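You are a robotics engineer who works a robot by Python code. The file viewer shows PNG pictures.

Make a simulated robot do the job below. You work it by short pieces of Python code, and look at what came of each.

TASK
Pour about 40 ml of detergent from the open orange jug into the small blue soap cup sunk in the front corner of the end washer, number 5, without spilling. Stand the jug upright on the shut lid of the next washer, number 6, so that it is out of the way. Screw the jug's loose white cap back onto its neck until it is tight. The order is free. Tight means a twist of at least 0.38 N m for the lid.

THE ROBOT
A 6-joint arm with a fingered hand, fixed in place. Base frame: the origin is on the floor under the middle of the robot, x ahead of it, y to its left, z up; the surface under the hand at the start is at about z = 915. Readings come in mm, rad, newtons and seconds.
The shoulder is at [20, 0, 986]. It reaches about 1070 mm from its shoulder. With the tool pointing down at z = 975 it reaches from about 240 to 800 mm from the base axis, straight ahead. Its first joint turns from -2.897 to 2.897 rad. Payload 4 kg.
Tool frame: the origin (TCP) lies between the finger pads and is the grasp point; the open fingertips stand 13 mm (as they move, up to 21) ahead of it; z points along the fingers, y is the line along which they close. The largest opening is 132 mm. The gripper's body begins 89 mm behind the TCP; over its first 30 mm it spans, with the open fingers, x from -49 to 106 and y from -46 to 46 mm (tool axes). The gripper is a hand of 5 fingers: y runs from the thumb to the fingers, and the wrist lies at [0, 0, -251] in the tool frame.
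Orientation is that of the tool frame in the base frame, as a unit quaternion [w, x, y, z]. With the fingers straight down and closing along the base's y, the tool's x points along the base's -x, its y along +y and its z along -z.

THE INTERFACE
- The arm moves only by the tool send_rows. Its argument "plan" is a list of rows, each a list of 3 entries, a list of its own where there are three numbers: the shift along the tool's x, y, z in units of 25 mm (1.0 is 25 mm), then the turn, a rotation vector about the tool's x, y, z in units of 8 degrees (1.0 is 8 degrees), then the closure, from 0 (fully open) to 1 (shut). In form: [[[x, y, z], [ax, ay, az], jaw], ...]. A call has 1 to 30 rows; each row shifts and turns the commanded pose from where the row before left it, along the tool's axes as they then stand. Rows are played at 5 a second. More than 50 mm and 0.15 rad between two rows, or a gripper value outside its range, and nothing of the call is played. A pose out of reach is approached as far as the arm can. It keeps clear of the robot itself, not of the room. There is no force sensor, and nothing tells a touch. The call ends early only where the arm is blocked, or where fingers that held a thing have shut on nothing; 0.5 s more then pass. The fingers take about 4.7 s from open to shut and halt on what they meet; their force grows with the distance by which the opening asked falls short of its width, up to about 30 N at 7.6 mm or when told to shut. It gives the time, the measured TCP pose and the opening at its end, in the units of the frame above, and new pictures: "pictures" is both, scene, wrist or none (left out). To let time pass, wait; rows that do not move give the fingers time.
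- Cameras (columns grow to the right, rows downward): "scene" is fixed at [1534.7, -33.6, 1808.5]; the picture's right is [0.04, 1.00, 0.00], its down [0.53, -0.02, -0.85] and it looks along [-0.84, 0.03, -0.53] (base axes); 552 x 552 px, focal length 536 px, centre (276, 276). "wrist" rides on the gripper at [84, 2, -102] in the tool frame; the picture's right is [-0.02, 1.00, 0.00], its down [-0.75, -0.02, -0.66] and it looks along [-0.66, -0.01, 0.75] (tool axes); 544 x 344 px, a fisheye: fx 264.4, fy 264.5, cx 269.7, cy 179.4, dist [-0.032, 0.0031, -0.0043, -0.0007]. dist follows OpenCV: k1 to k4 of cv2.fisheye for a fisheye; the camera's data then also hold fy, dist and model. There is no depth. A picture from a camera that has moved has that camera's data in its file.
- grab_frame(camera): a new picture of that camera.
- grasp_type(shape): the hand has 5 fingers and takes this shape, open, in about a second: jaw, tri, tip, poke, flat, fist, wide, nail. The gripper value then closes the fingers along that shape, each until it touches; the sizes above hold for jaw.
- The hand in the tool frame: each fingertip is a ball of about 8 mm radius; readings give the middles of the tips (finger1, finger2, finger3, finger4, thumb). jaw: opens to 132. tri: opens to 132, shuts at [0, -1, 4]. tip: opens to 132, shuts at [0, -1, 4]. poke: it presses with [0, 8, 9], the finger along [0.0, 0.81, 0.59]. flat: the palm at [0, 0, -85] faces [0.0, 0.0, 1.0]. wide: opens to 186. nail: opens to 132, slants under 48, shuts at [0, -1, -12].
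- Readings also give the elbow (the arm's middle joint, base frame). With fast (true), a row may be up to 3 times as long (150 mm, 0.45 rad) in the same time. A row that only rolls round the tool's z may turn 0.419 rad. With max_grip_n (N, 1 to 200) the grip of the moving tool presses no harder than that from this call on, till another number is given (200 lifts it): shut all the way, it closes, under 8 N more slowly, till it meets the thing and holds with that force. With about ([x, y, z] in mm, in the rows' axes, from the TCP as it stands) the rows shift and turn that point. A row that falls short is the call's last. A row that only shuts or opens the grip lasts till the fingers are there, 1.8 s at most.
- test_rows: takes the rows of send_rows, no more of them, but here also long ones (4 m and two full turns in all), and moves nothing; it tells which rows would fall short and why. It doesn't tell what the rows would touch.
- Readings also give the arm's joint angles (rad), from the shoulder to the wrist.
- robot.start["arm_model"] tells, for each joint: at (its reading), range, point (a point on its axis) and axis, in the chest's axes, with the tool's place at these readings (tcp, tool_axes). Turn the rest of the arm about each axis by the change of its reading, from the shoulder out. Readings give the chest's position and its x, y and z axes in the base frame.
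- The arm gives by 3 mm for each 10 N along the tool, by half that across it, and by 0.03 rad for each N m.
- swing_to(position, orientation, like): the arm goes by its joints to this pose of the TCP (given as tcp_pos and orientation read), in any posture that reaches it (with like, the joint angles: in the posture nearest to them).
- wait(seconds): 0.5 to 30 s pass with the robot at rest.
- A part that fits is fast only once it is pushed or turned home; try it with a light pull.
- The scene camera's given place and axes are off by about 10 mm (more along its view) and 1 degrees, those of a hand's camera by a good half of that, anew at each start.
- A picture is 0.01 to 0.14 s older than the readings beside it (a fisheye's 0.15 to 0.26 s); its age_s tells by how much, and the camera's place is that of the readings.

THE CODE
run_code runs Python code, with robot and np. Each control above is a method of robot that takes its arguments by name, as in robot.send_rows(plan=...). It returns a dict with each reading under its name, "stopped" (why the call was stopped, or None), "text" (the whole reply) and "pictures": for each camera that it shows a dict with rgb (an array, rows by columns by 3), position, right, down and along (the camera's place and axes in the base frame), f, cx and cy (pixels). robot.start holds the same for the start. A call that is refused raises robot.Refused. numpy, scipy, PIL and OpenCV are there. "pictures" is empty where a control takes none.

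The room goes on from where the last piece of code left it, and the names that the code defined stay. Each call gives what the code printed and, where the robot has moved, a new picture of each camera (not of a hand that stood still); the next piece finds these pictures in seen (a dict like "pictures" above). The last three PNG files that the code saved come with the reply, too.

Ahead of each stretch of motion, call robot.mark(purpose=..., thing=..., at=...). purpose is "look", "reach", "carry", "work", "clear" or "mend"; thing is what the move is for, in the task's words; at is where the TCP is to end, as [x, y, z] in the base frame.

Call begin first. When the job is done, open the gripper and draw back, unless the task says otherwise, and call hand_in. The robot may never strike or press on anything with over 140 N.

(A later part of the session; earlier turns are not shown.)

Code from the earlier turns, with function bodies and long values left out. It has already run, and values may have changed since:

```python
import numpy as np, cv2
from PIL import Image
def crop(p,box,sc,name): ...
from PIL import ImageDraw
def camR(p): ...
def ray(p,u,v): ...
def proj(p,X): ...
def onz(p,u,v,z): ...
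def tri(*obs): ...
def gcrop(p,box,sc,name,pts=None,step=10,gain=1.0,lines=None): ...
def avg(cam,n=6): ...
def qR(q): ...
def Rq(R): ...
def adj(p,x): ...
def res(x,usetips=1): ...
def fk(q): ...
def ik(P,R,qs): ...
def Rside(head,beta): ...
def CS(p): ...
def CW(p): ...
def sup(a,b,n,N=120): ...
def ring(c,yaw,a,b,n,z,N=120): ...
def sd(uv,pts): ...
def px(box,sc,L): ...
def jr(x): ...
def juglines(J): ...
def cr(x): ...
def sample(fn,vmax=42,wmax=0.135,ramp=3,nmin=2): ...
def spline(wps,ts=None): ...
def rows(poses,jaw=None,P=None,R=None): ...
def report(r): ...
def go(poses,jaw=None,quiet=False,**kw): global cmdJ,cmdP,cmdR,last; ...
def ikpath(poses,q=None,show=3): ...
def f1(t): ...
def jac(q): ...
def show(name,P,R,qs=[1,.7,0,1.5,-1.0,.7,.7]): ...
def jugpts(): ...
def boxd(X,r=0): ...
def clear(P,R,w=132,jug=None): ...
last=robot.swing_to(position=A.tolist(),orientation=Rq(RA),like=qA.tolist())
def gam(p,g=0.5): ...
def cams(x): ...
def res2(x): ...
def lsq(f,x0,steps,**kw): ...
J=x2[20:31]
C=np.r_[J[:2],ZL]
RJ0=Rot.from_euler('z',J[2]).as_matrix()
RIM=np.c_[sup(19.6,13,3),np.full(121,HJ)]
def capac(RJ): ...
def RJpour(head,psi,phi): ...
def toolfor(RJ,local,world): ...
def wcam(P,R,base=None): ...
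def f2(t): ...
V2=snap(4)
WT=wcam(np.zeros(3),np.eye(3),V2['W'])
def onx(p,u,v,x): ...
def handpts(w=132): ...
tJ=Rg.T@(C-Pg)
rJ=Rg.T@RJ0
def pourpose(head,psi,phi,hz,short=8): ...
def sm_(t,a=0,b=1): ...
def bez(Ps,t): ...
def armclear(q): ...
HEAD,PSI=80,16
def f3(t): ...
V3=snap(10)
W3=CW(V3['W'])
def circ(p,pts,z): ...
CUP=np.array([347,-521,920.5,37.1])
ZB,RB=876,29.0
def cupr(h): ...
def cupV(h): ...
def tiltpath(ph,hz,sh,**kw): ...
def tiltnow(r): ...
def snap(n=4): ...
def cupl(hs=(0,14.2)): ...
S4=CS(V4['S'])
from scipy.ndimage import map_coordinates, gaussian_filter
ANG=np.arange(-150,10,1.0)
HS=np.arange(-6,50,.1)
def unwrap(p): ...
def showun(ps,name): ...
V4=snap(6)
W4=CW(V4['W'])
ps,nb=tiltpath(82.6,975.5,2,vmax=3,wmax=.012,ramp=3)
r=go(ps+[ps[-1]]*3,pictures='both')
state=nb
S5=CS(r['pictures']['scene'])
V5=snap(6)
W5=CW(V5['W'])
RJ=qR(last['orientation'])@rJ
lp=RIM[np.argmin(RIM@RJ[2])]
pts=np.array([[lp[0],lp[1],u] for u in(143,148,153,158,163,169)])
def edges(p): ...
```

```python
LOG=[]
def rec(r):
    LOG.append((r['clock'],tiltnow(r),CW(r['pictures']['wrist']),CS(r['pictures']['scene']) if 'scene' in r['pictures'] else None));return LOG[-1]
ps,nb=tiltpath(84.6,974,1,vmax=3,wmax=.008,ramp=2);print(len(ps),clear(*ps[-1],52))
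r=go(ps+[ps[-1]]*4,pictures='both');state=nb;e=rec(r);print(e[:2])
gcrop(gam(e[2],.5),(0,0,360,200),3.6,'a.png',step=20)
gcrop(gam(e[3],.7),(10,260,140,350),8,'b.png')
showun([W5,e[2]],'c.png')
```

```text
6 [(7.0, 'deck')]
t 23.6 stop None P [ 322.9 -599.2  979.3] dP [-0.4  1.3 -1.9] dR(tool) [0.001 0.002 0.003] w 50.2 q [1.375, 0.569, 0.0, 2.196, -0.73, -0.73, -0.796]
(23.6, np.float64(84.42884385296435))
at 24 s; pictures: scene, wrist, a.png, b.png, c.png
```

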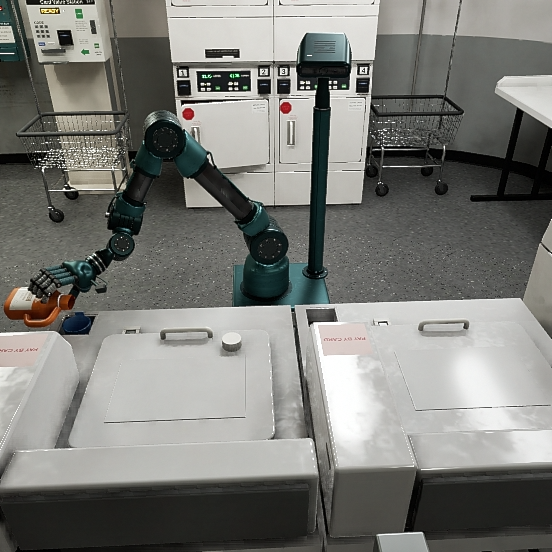

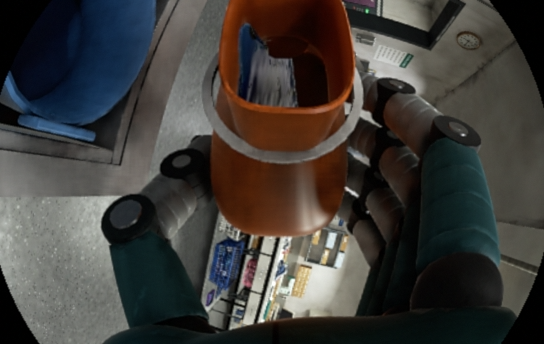

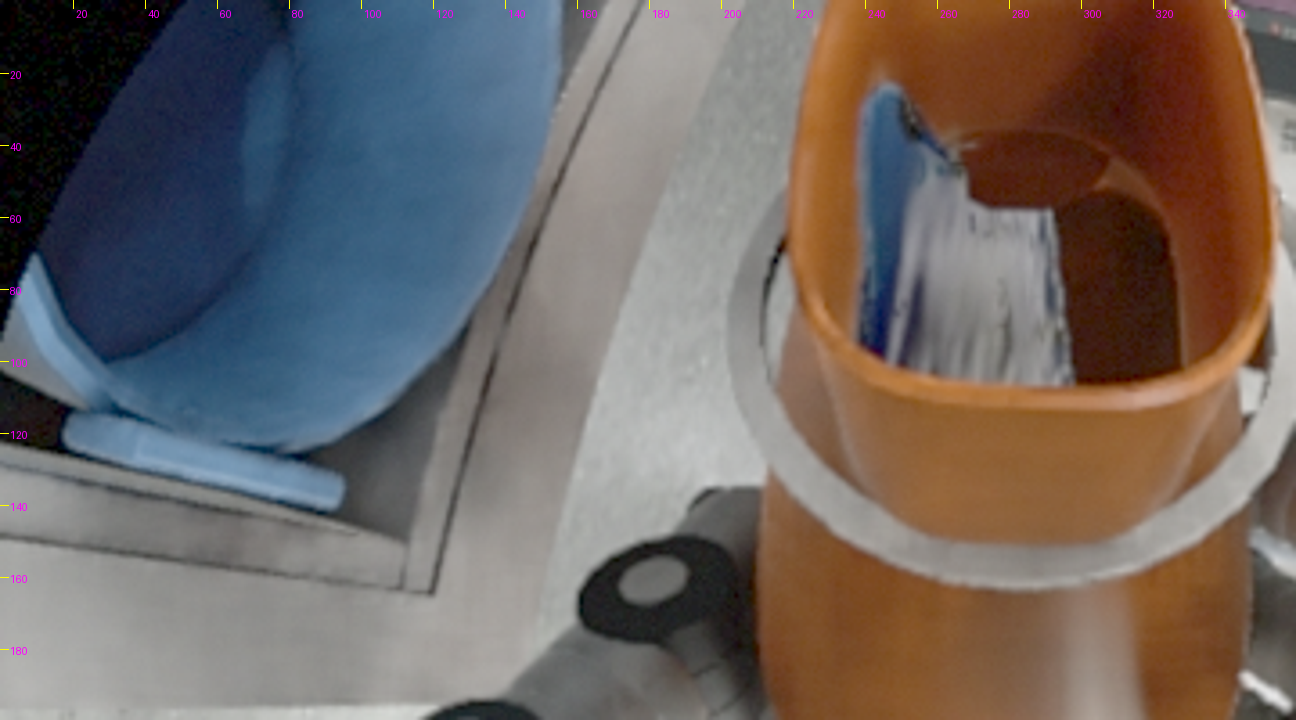

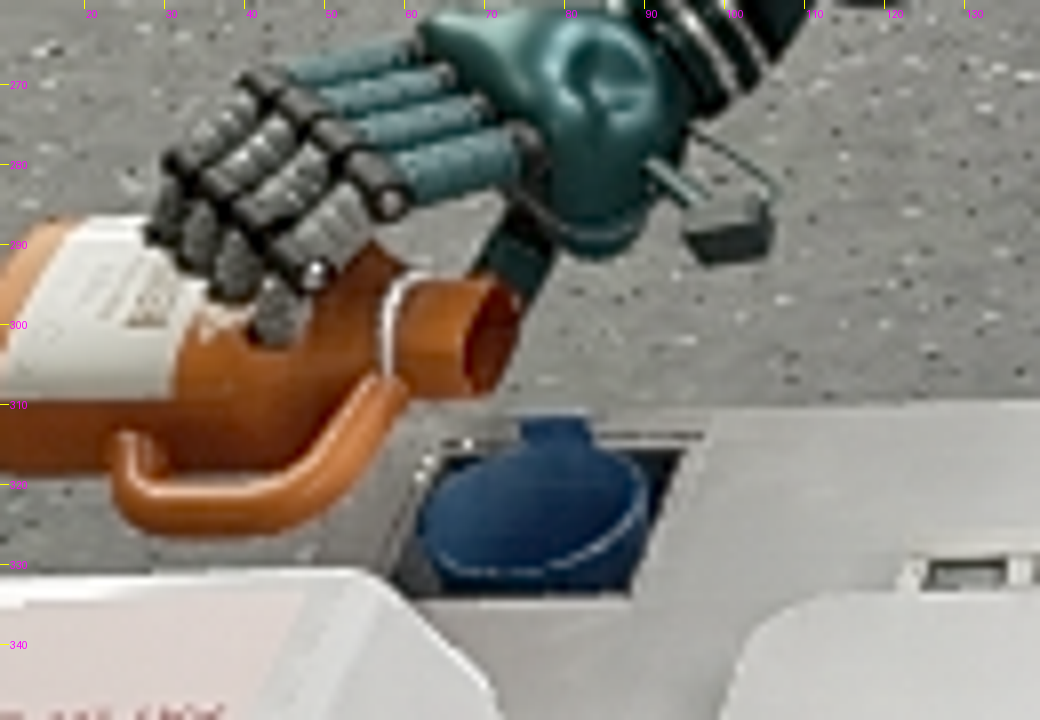

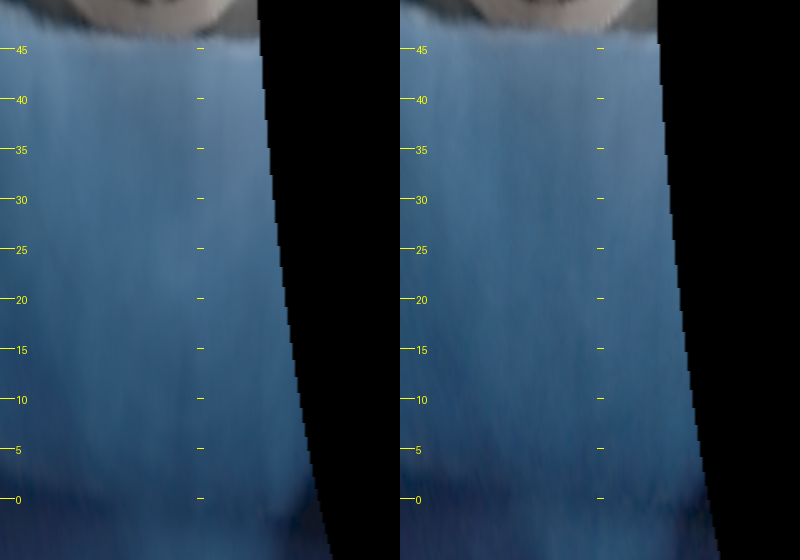

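```python
ims=[]
for i in range(3):
    g=robot.grab_frame(camera='wrist');print({k:v for k,v in g.items() if k!='pictures'});p=CW(g['pictures']['wrist']);ims.append(gam(p,.6)['rgb'][0:125,195:315])
ims=[gam(W4,.6)['rgb'][0:125,195:315],gam(W5,.6)['rgb'][0:125,195:315],ims[-1]]
Image.fromarray(np.hstack(ims)).resize((360*4,125*4),Image.BICUBIC).save('a.png')
Sx=CS(robot.grab_frame(camera='scene')['pictures']['scene'])
P=np.array(last['tcp_pos']);R=qR(last['orientation'])
gcrop(gam(Sx,.7),(0,270,110,345),10,'b.png',lines=[proj(Sx,P+(tJ+((L-C)@RJ0)@rJ.T)@R.T) for L in juglines(J)]+[proj(Sx,cupl()[0])])
print(edges(p))
```

```text
{'stopped': None, 'text': 'taken', 'taken': ''}
{'stopped': None, 'text': 'taken', 'taken': ''}
{'stopped': None, 'text': 'taken', 'taken': ''}
[223.5 347.4 220.  350.9 217.8 339.6 223.9 333.4]
at 24 s; pictures: a.png, b.png
```

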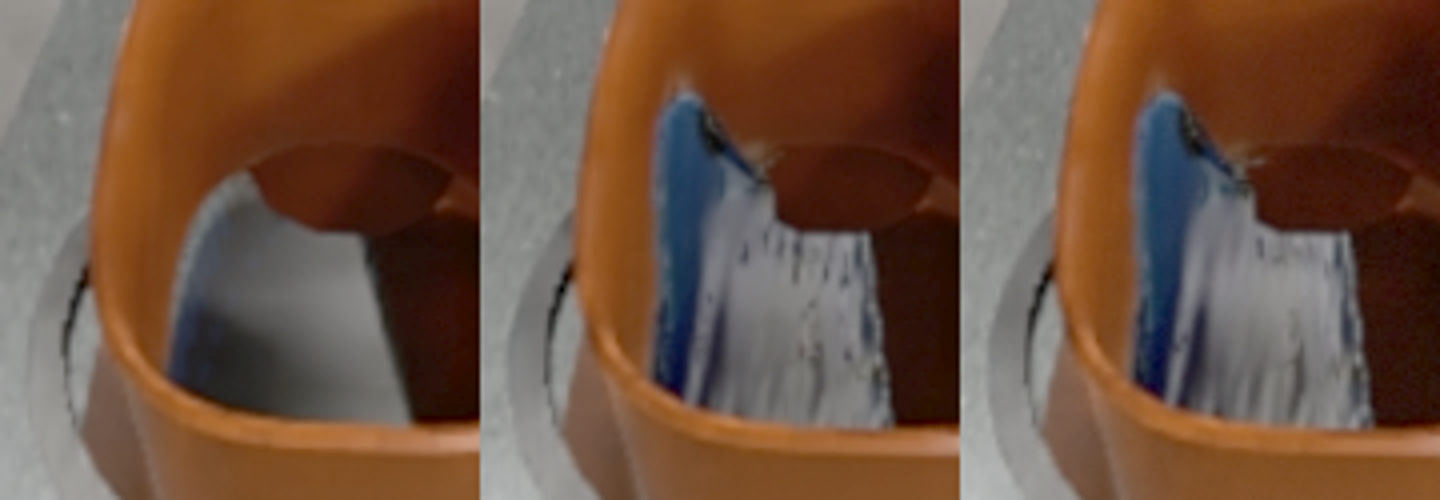

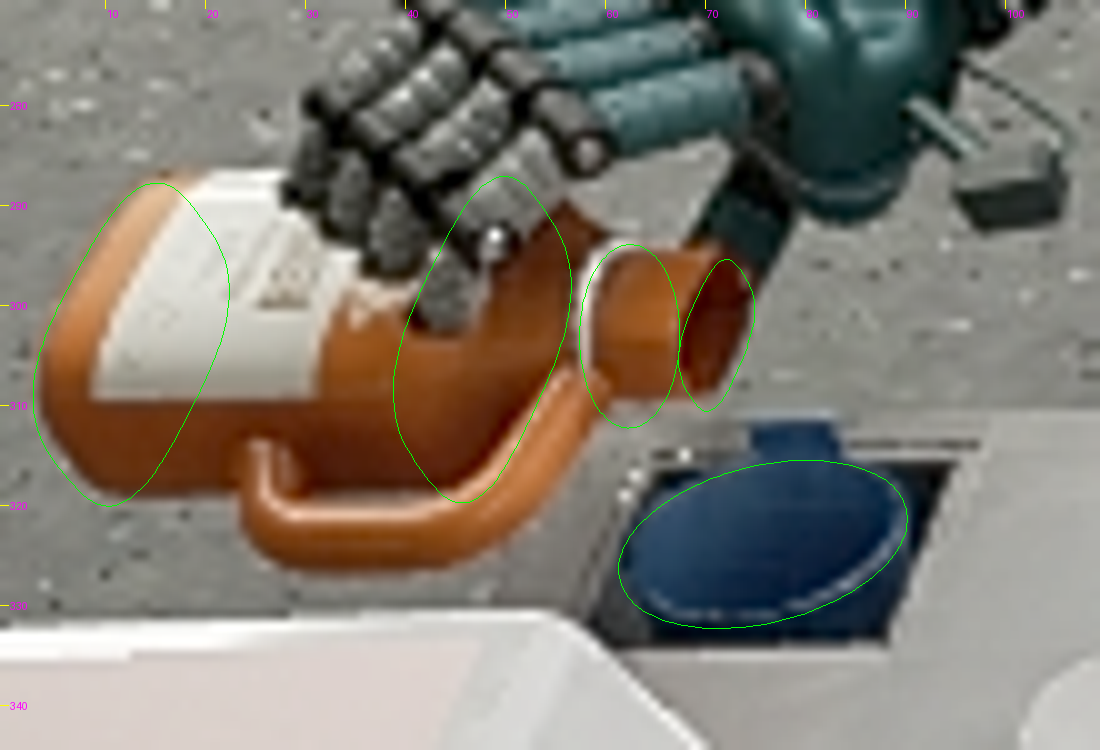

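```python
def tongue(p):
    a=p['rgb'].astype(float);m=(a[...,2]>a[...,0]*.9)
    for v in range(0,60):
        lo=int(np.interp(v,[0,20,40,60],[232,228,225,223]))
        if m[v,lo:265].sum()>=3: return v
    return 60
print(tongue(W4),tongue(W5),tongue(p))
n0=len(LOG)
for ph in (85.4,86.2,87.0,87.8):
    ps,nb=tiltpath(ph,974-(ph-84.6)*.8,2,vmax=3,wmax=.006,ramp=1)
    r=go(ps+[ps[-1]],pictures='wrist',quiet=True);state=nb;e=rec(r);tg=tongue(e[2]);print(e[:2],tg,r['tcp_pos'])
    if tg<8 or r['stopped']: break
def sheet(es,name,box=(0,0,310,130),sc=2):
    ims=[gam(e[2],.55)['rgb'][box[1]:box[3],box[0]:box[2]] for e in es]
    if len(ims)%2: ims.append(ims[-1]*0)
    a=np.vstack([np.hstack(ims[i:i+2]) for i in range(0,len(ims),2)])
    Image.fromarray(a).resize((int(a.shape[1]*sc),int(a.shape[0]*sc)),Image.BICUBIC).save(name)
sheet(LOG[n0:],'a.png')
```

```text
47 23 24
(24.5, np.float64(85.14337781192597)) 24 [323.0, -601.6, 982.0]
(25.6, np.float64(86.03572107730824)) 24 [323.7, -603.1, 981.2]
(26.5, np.float64(86.84496032292964)) 24 [325.2, -601.6, 982.9]
(27.4, np.float64(87.66358205128832)) 24 [324.1, -600.6, 982.2]
at 27 s; pictures: scene, wrist, a.png
```

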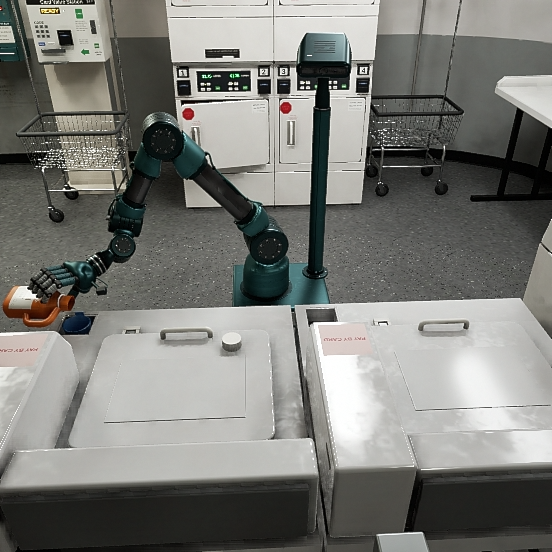

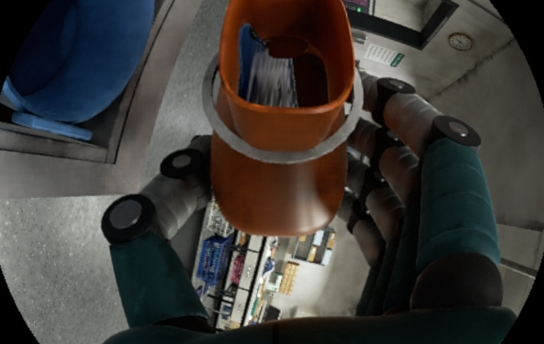

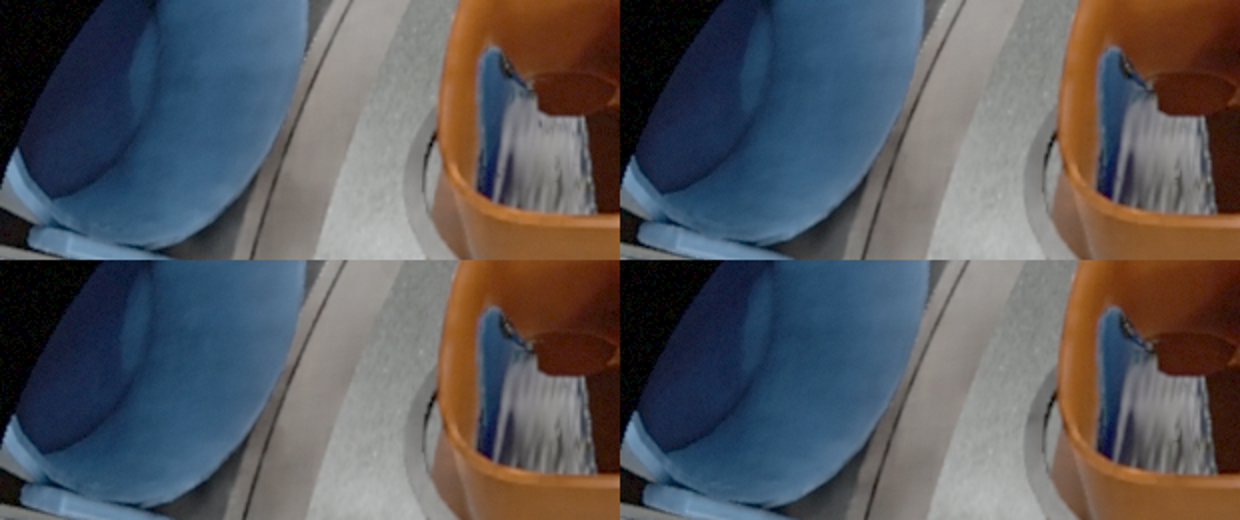

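```python
W6=CW(avg('wrist',4))
ims=[gam(p,.55)['rgb'][10:112,228:310] for p in(W4,W5,W6)]
Image.fromarray(np.hstack(ims)).resize((82*3*6,102*6),Image.BICUBIC).save('a.png')
print(edges(W5),edges(W6),tongue(W6))
```

```text
wrist noise 6.082453912109229
[223.4 347.8 220.  351.1 218.  339.5 223.  333.4] [223.6 349.1 220.1 351.1 218.3 339.5 223.9 333.3] 24
at 27 s; pictures: a.png
```

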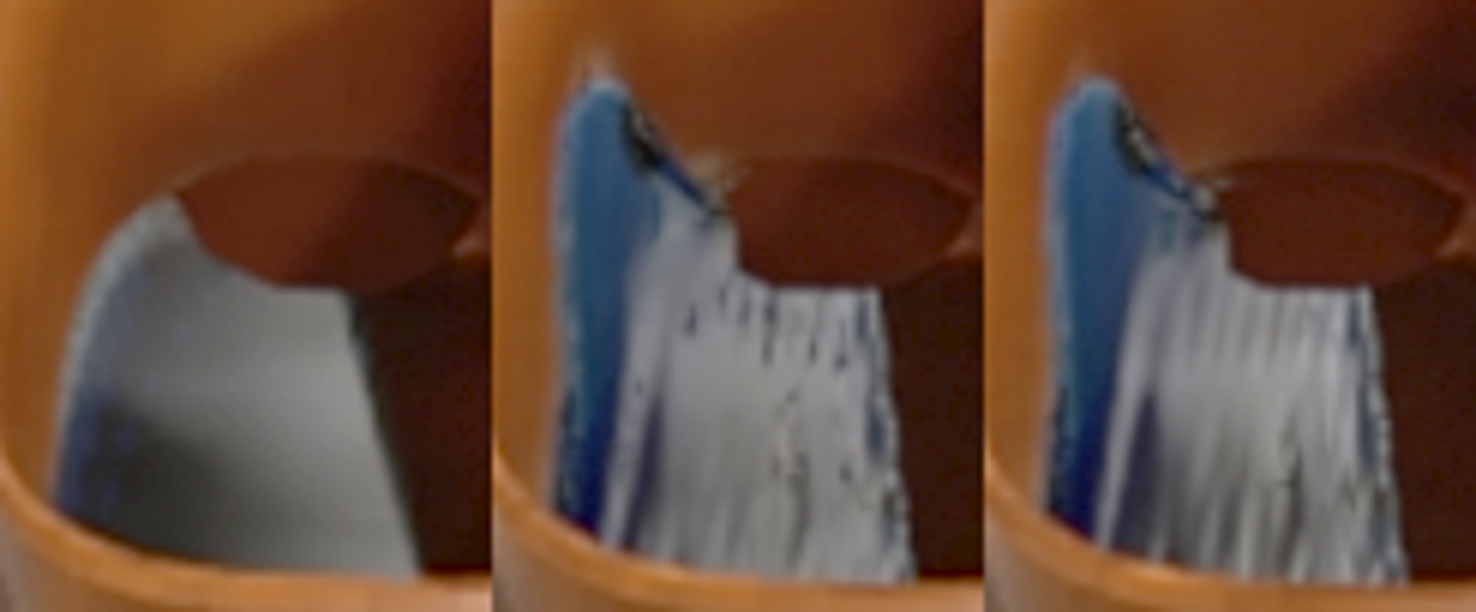

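```python
n0=len(LOG)
ps,nb=tiltpath(85,975,7,vmax=12,wmax=.06,ramp=1,nmin=1);print(len(ps),clear(*ps[-1],52))
r=go(ps+[ps[-1]]*3,pictures='both');state=nb;e=rec(r);print(e[:2],tongue(e[2]))
gcrop(gam(e[2],.5),(0,0,360,200),3.6,'a.png',step=20)
gcrop(gam(e[3],.7),(10,260,140,350),8,'b.png')
```

```text
1 [(8.0, 'deck')]
t 28.3 stop None P [ 322.5 -605.5  981.8] dP [ 0.2  0.9 -1. ] dR(tool) [0.003 0.003 0.003] w 50.2 q [1.381, 0.574, 0.0, 2.178, -0.726, -0.717, -0.792]
(28.3, np.float64(84.76110395541212)) 24
at 28 s; pictures: scene, wrist, a.png, b.png
```

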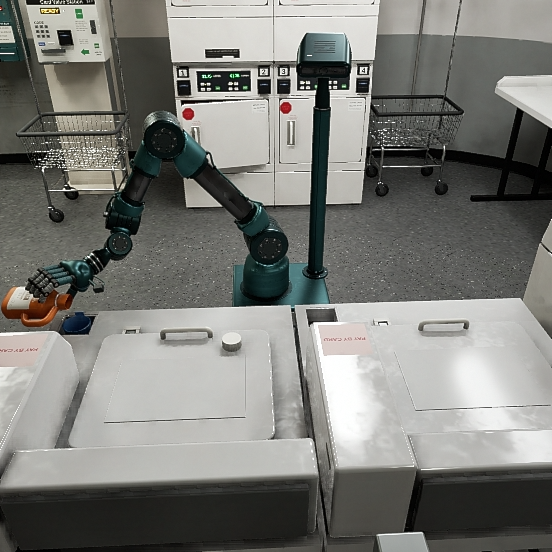

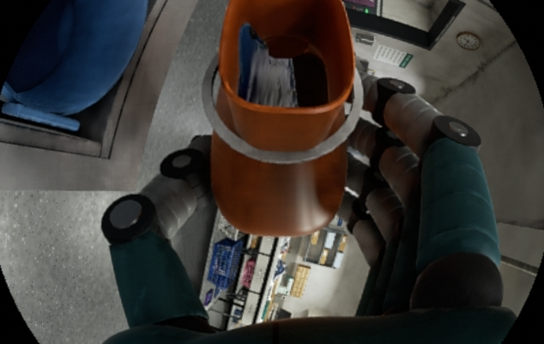

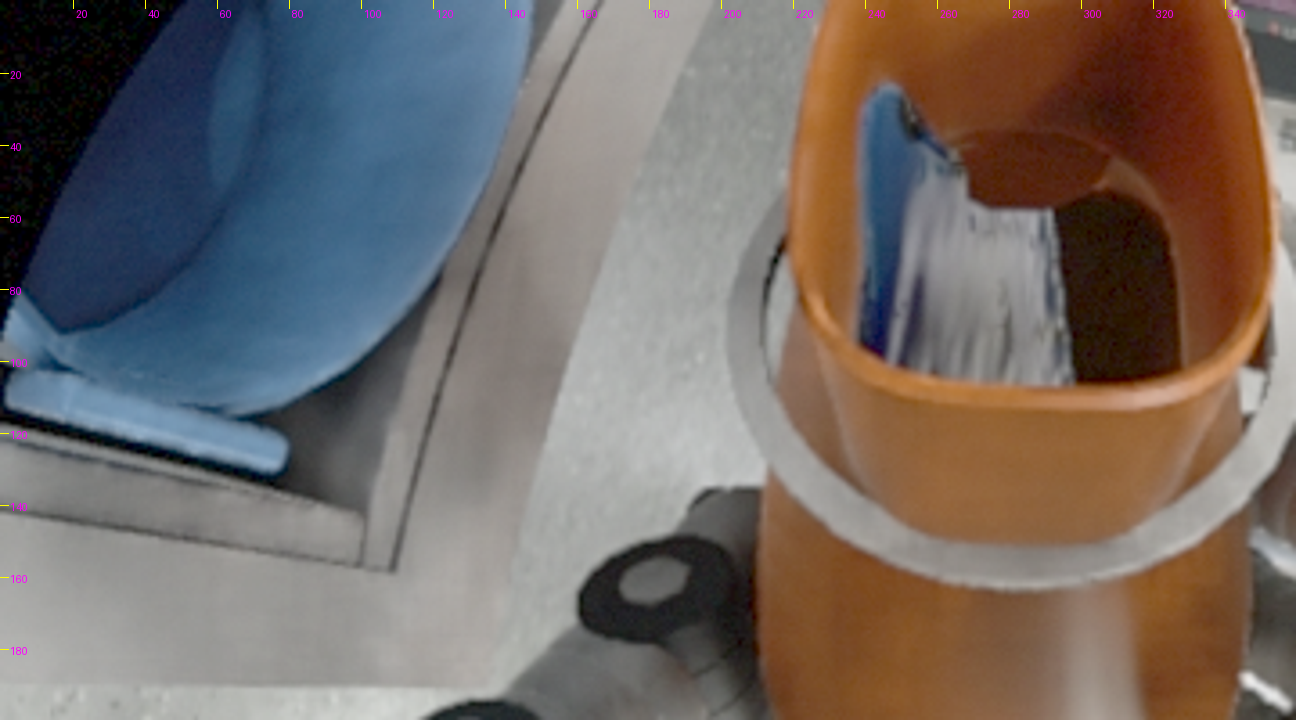

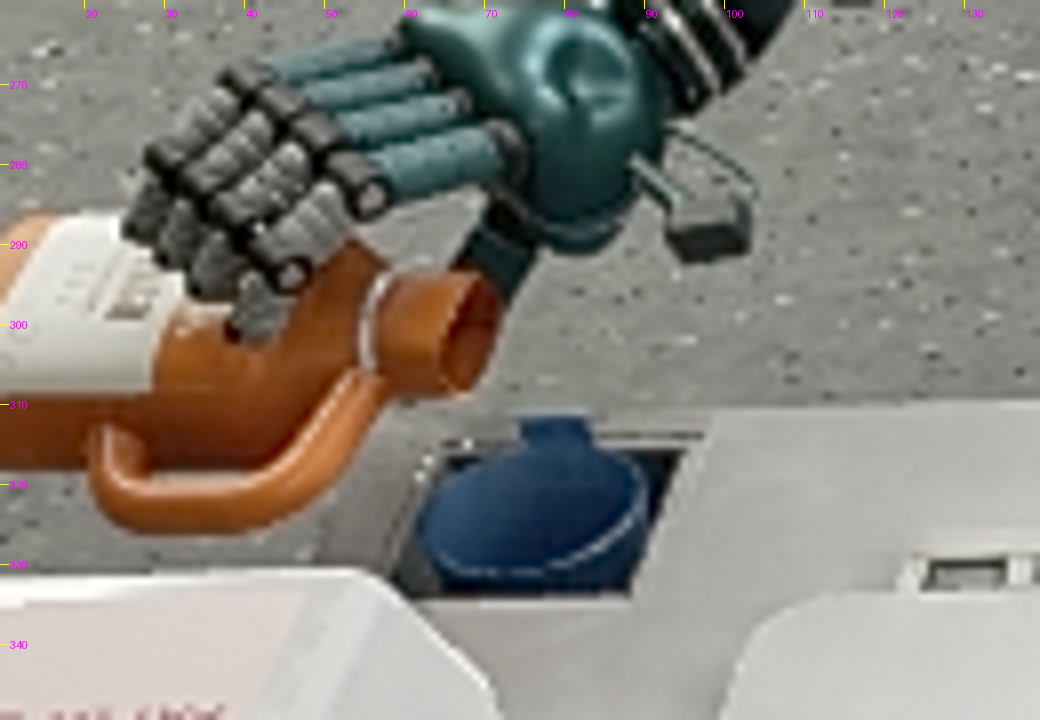

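```python
n0=len(LOG)
def hzf(ph): return float(np.interp(ph,[62,70,79,82.6,85,90],[1008,993,979.5,976,974,971]))
robot.mark(purpose='mend',thing='detergent standing still in the neck of the orange jug',at=pourpose(HEAD,PSI,74,hzf(74),5)[0].round().tolist())
for ph in (76,72,67,62):
    ps,nb=tiltpath(ph,hzf(ph),5,vmax=12,wmax=.05,ramp=2,nmin=2)
    r=go(ps+[ps[-1]],pictures='wrist',quiet=True);state=nb;e=rec(r);tg=tongue(e[2]);print(e[:2],tg,r['tcp_pos'])
    if abs(tg-24)>2 or r['stopped']: break
sheet(LOG[n0:],'a.png')
```

```text
(29.9, np.float64(76.06575165372904)) 47 [322.8, -604.6, 979.4]
at 30 s; pictures: scene, wrist, a.png
```

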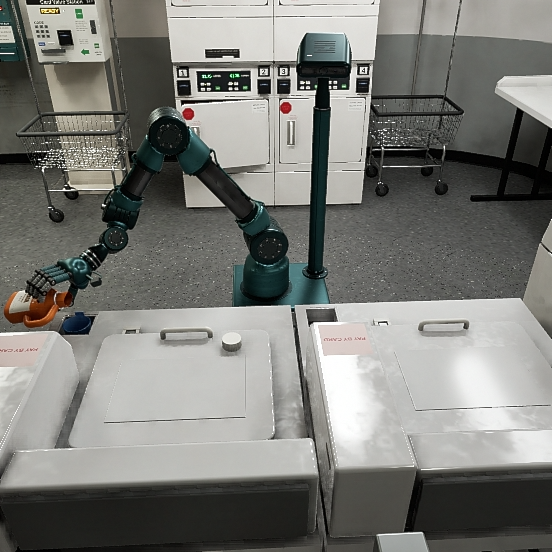

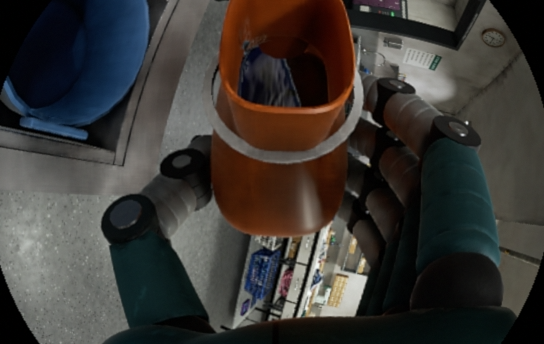

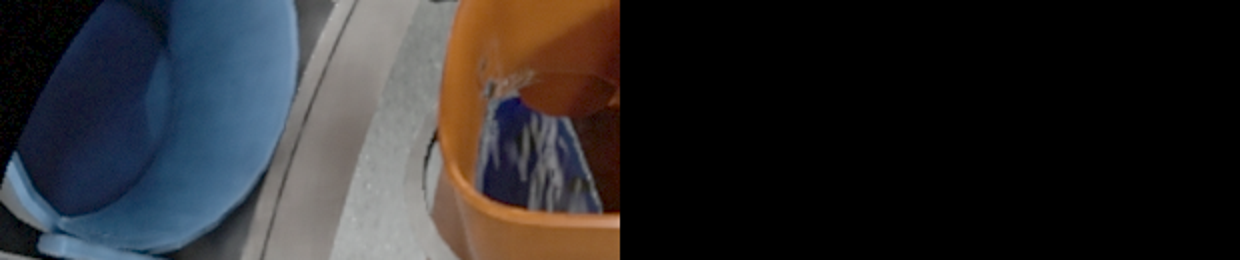

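```python
n0=len(LOG)
def PP(phs,sh=3): return [pourpose(HEAD,PSI,ph,hzf(ph),sh) for ph in phs]
ps=PP([77,78.6,80.4,82.0,83.2,84.1,84.8,85.2,85.2,85.2])
robot.mark(purpose='work',thing='pour detergent into the blue soap cup',at=ps[-1][0].round().tolist())
r=go(ps,pictures='both',quiet=True);e=rec(r);print(e[:2],tongue(e[2]))
r=go(ps[-2:],pictures='both',quiet=True);e=rec(r);print(e[:2],tongue(e[2]))
state=np.array([85.2,hzf(85.2),3])
sheet(LOG[n0:],'a.png')
gcrop(gam(e[3],.7),(10,260,140,350),8,'b.png')
showun([x[2] for x in LOG[n0:]],'c.png')
```

```text
(32.2, np.float64(85.21897694832471)) 0
(32.8, np.float64(85.21897694832471)) 0
at 33 s; pictures: scene, wrist, a.png, b.png, c.png
```

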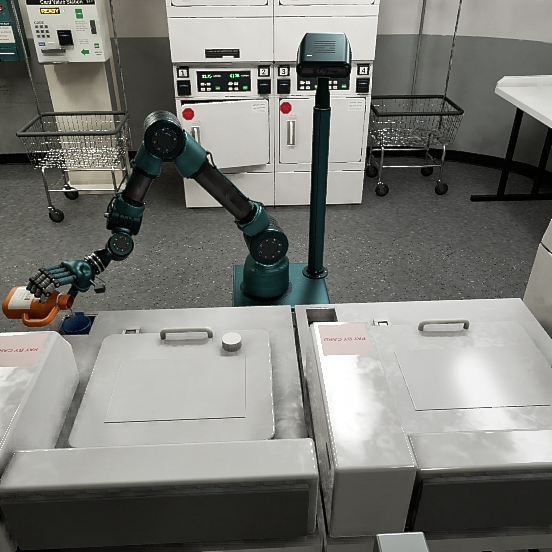

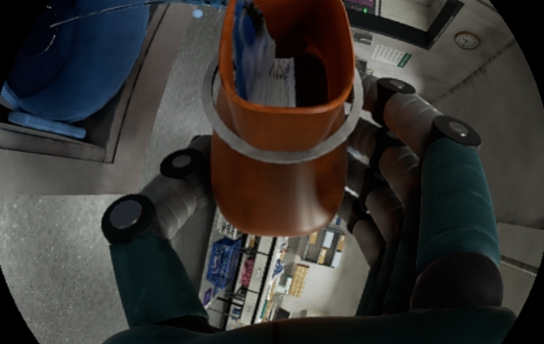

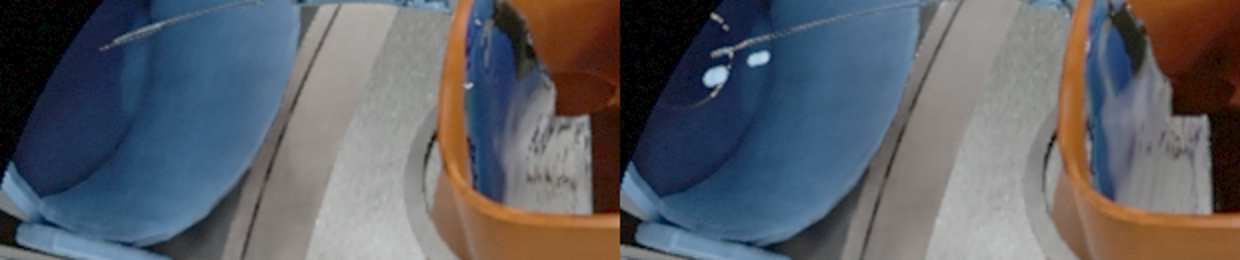

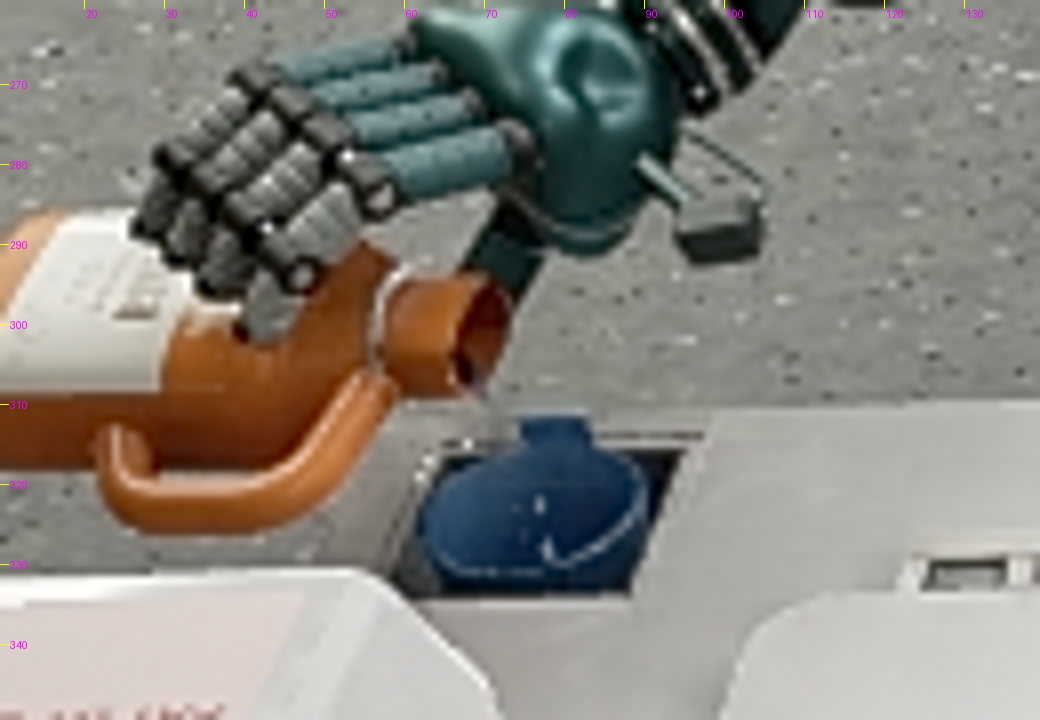

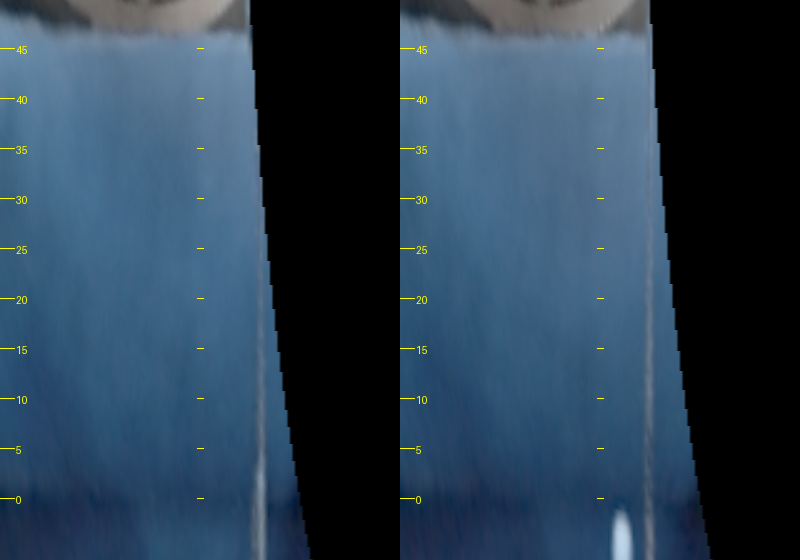

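```python
pe=CW(seen['wrist'])
r=go(ps[-1:],pictures='wrist',quiet=True);e=rec(r);print(e[:2],tongue(e[2]))
gcrop(gam(pe,.5),(0,0,260,140),5,'a.png',step=20)
gcrop(gam(e[2],.5),(0,0,260,140),5,'b.png',step=20)
showun([pe,e[2]],'c.png')
```

```text
(35.0, np.float64(85.21897694832471)) 0
at 35 s; pictures: scene, wrist, a.png, b.png, c.png
```

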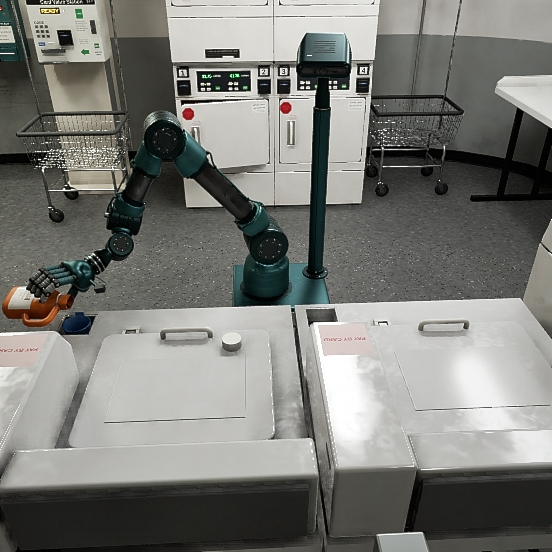

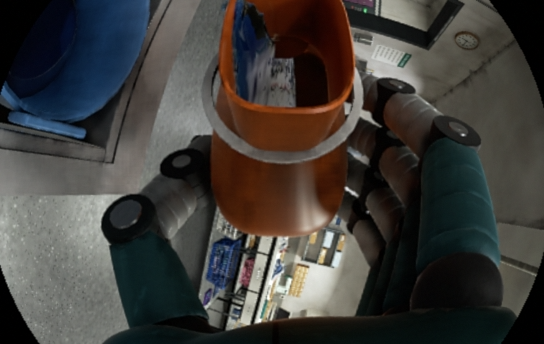

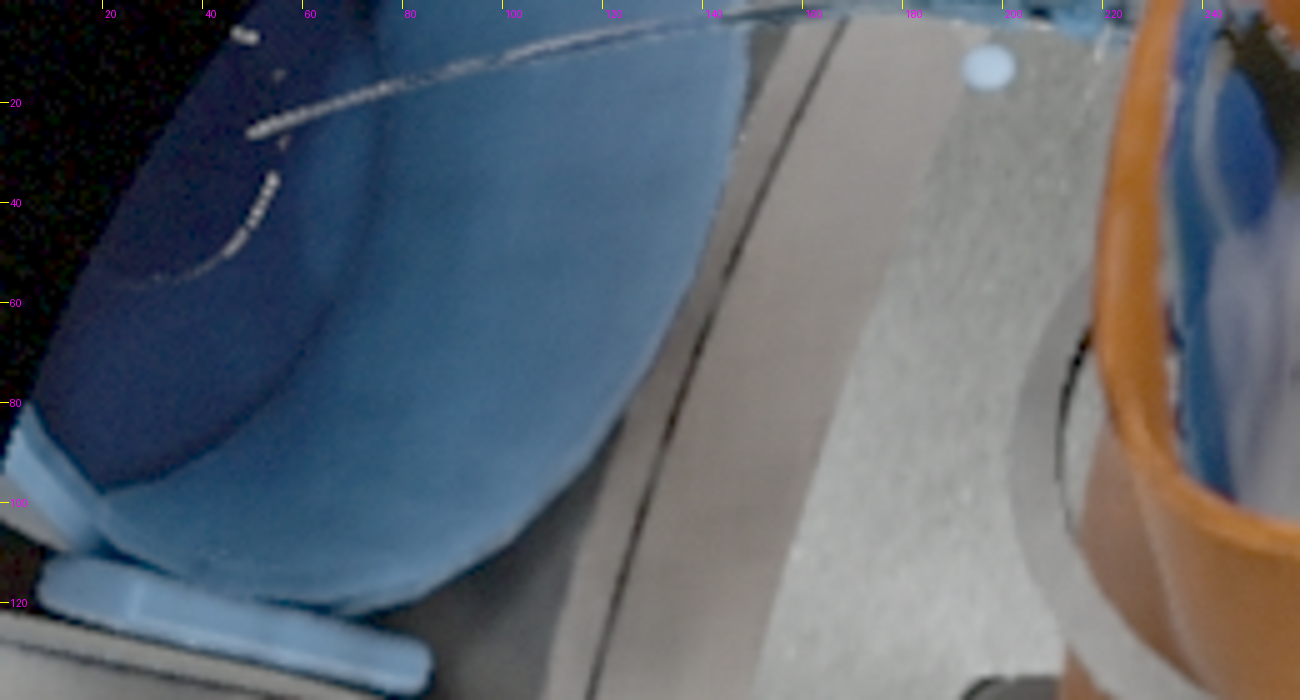

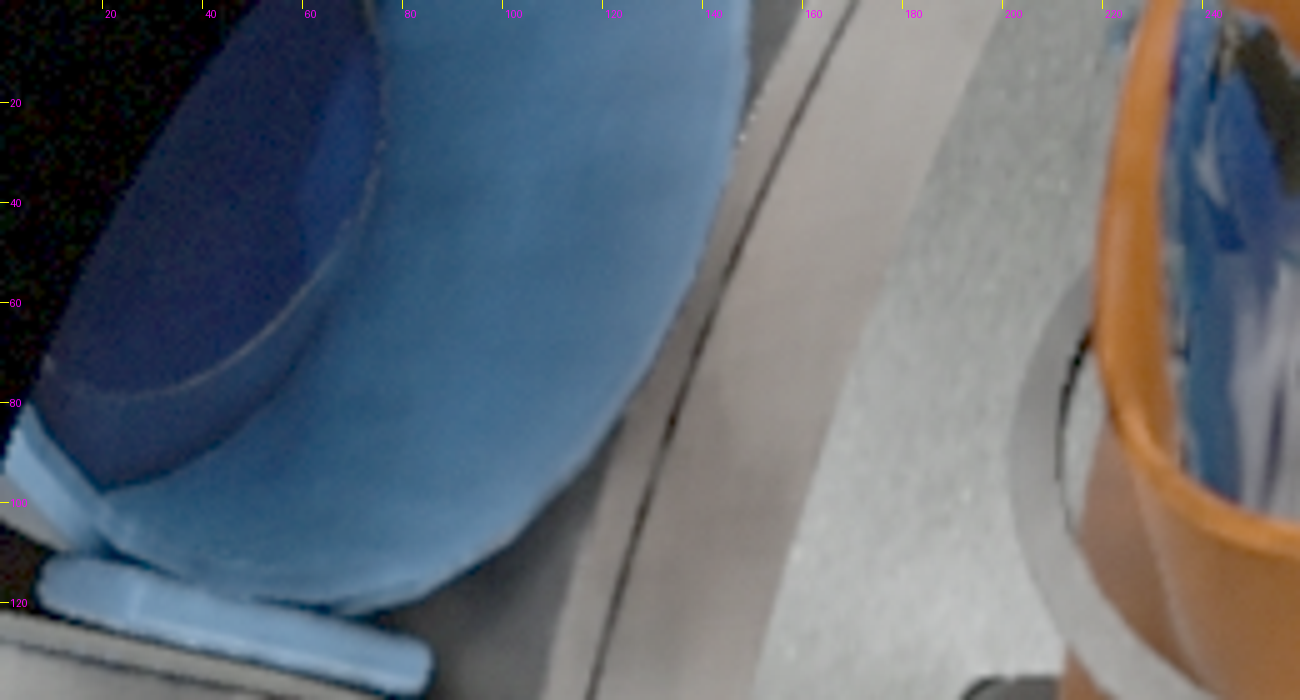

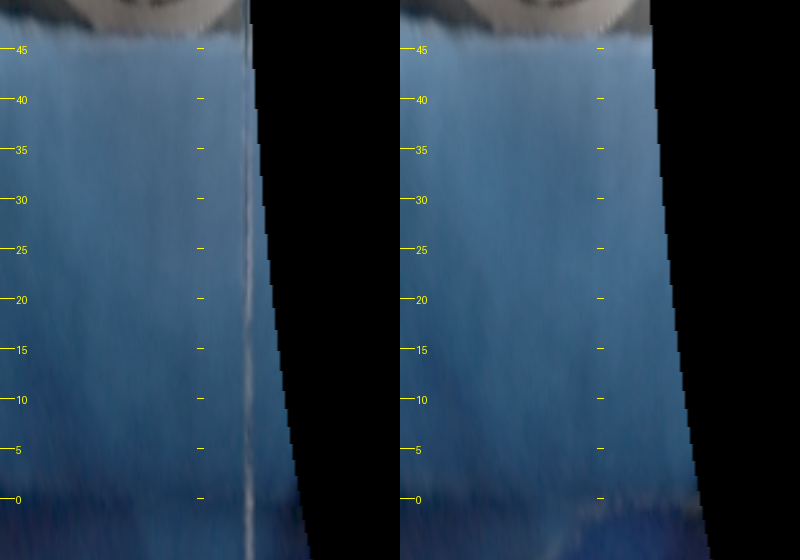

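```python
n0=len(LOG)
ps=PP([85.7,86.2,86.5,86.5,86.5])
r=go(ps,pictures='wrist',quiet=True);e=rec(r);print(e[:2],tongue(e[2]))
state=np.array([86.5,hzf(86.5),3])
r=go(ps[-1:]*4,pictures='wrist',quiet=True);e=rec(r);print(e[:2],tongue(e[2]))
gcrop(gam(LOG[-2][2],.5),(0,0,260,140),5,'a.png',step=20)
gcrop(gam(e[2],.5),(0,0,260,140),5,'b.png',step=20)
showun([x[2] for x in LOG[n0:]],'c.png')
```

```text
(36.1, np.float64(86.17288181876714)) 0
(37.0, np.float64(86.17288181876714)) 0
at 37 s; pictures: scene, wrist, a.png, b.png, c.png
```

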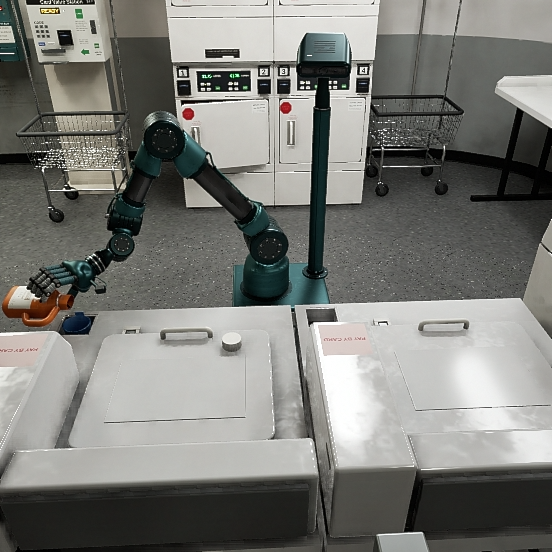

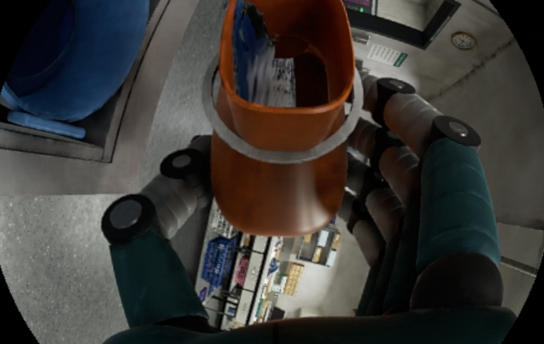

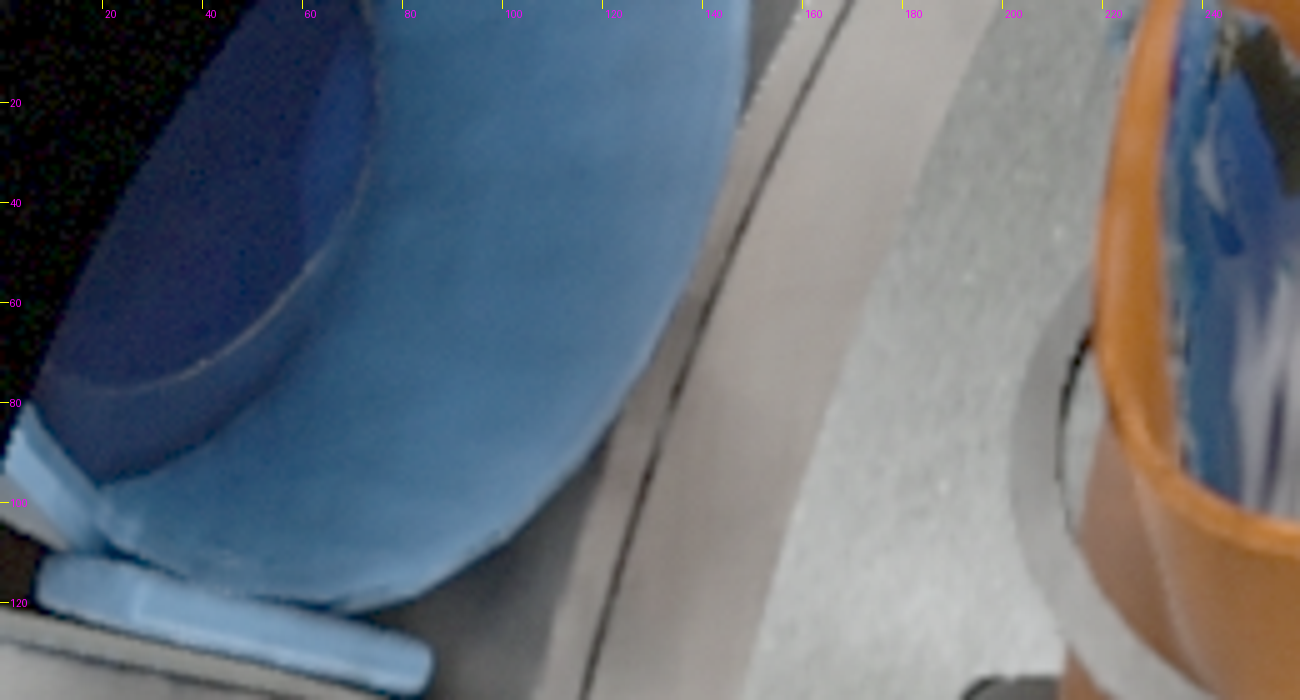

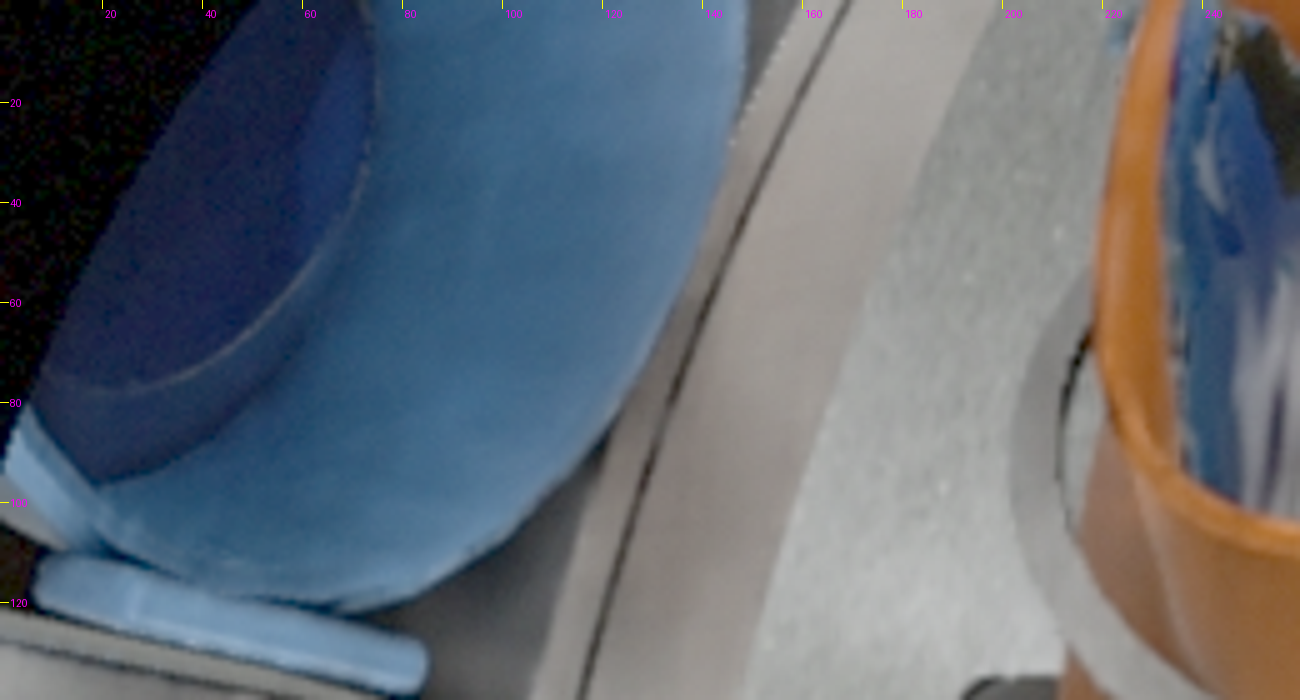

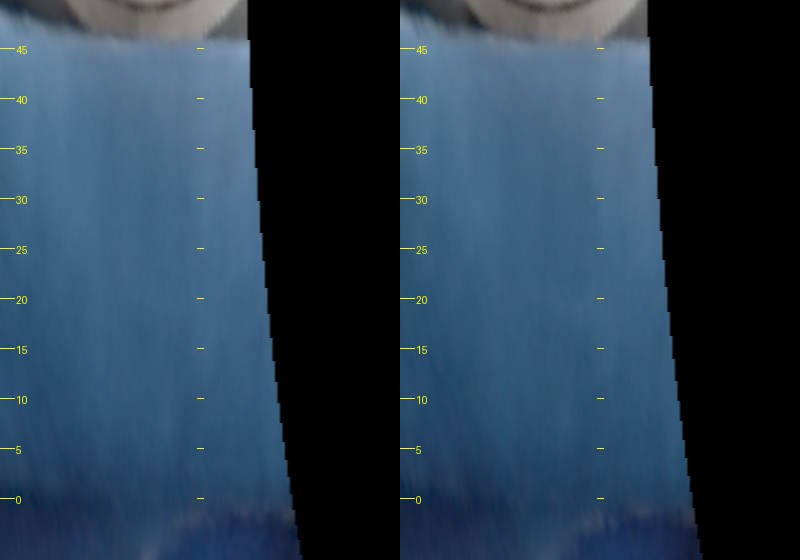

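```python
n0=len(LOG)
ps=PP([85,82.5,80,78.3,77.5,77.8,79,80.8,82.6,84.2,85.5,86.4,87.0,87.3,87.3],sh=3)
r=go(ps,pictures='wrist',quiet=True);e=rec(r);print(e[:2],tongue(e[2]))
state=np.array([87.3,hzf(87.3),3])
for i in range(3):
    r=go(ps[-1:]*2,pictures='wrist',quiet=True);e=rec(r);print(e[:2],tongue(e[2]))
sheet(LOG[n0:],'a.png')
gcrop(gam(e[2],.5),(0,0,260,140),5,'b.png',step=20)
showun([x[2] for x in LOG[n0+1:]],'c.png')
```

```text
(40.2, np.float64(87.17176950427431)) 0
(40.8, np.float64(86.9949749680451)) 0
(41.3, np.float64(86.9949749680451)) 0
(41.8, np.float64(86.9949749680451)) 0
at 42 s; pictures: scene, wrist, a.png, b.png, c.png
```

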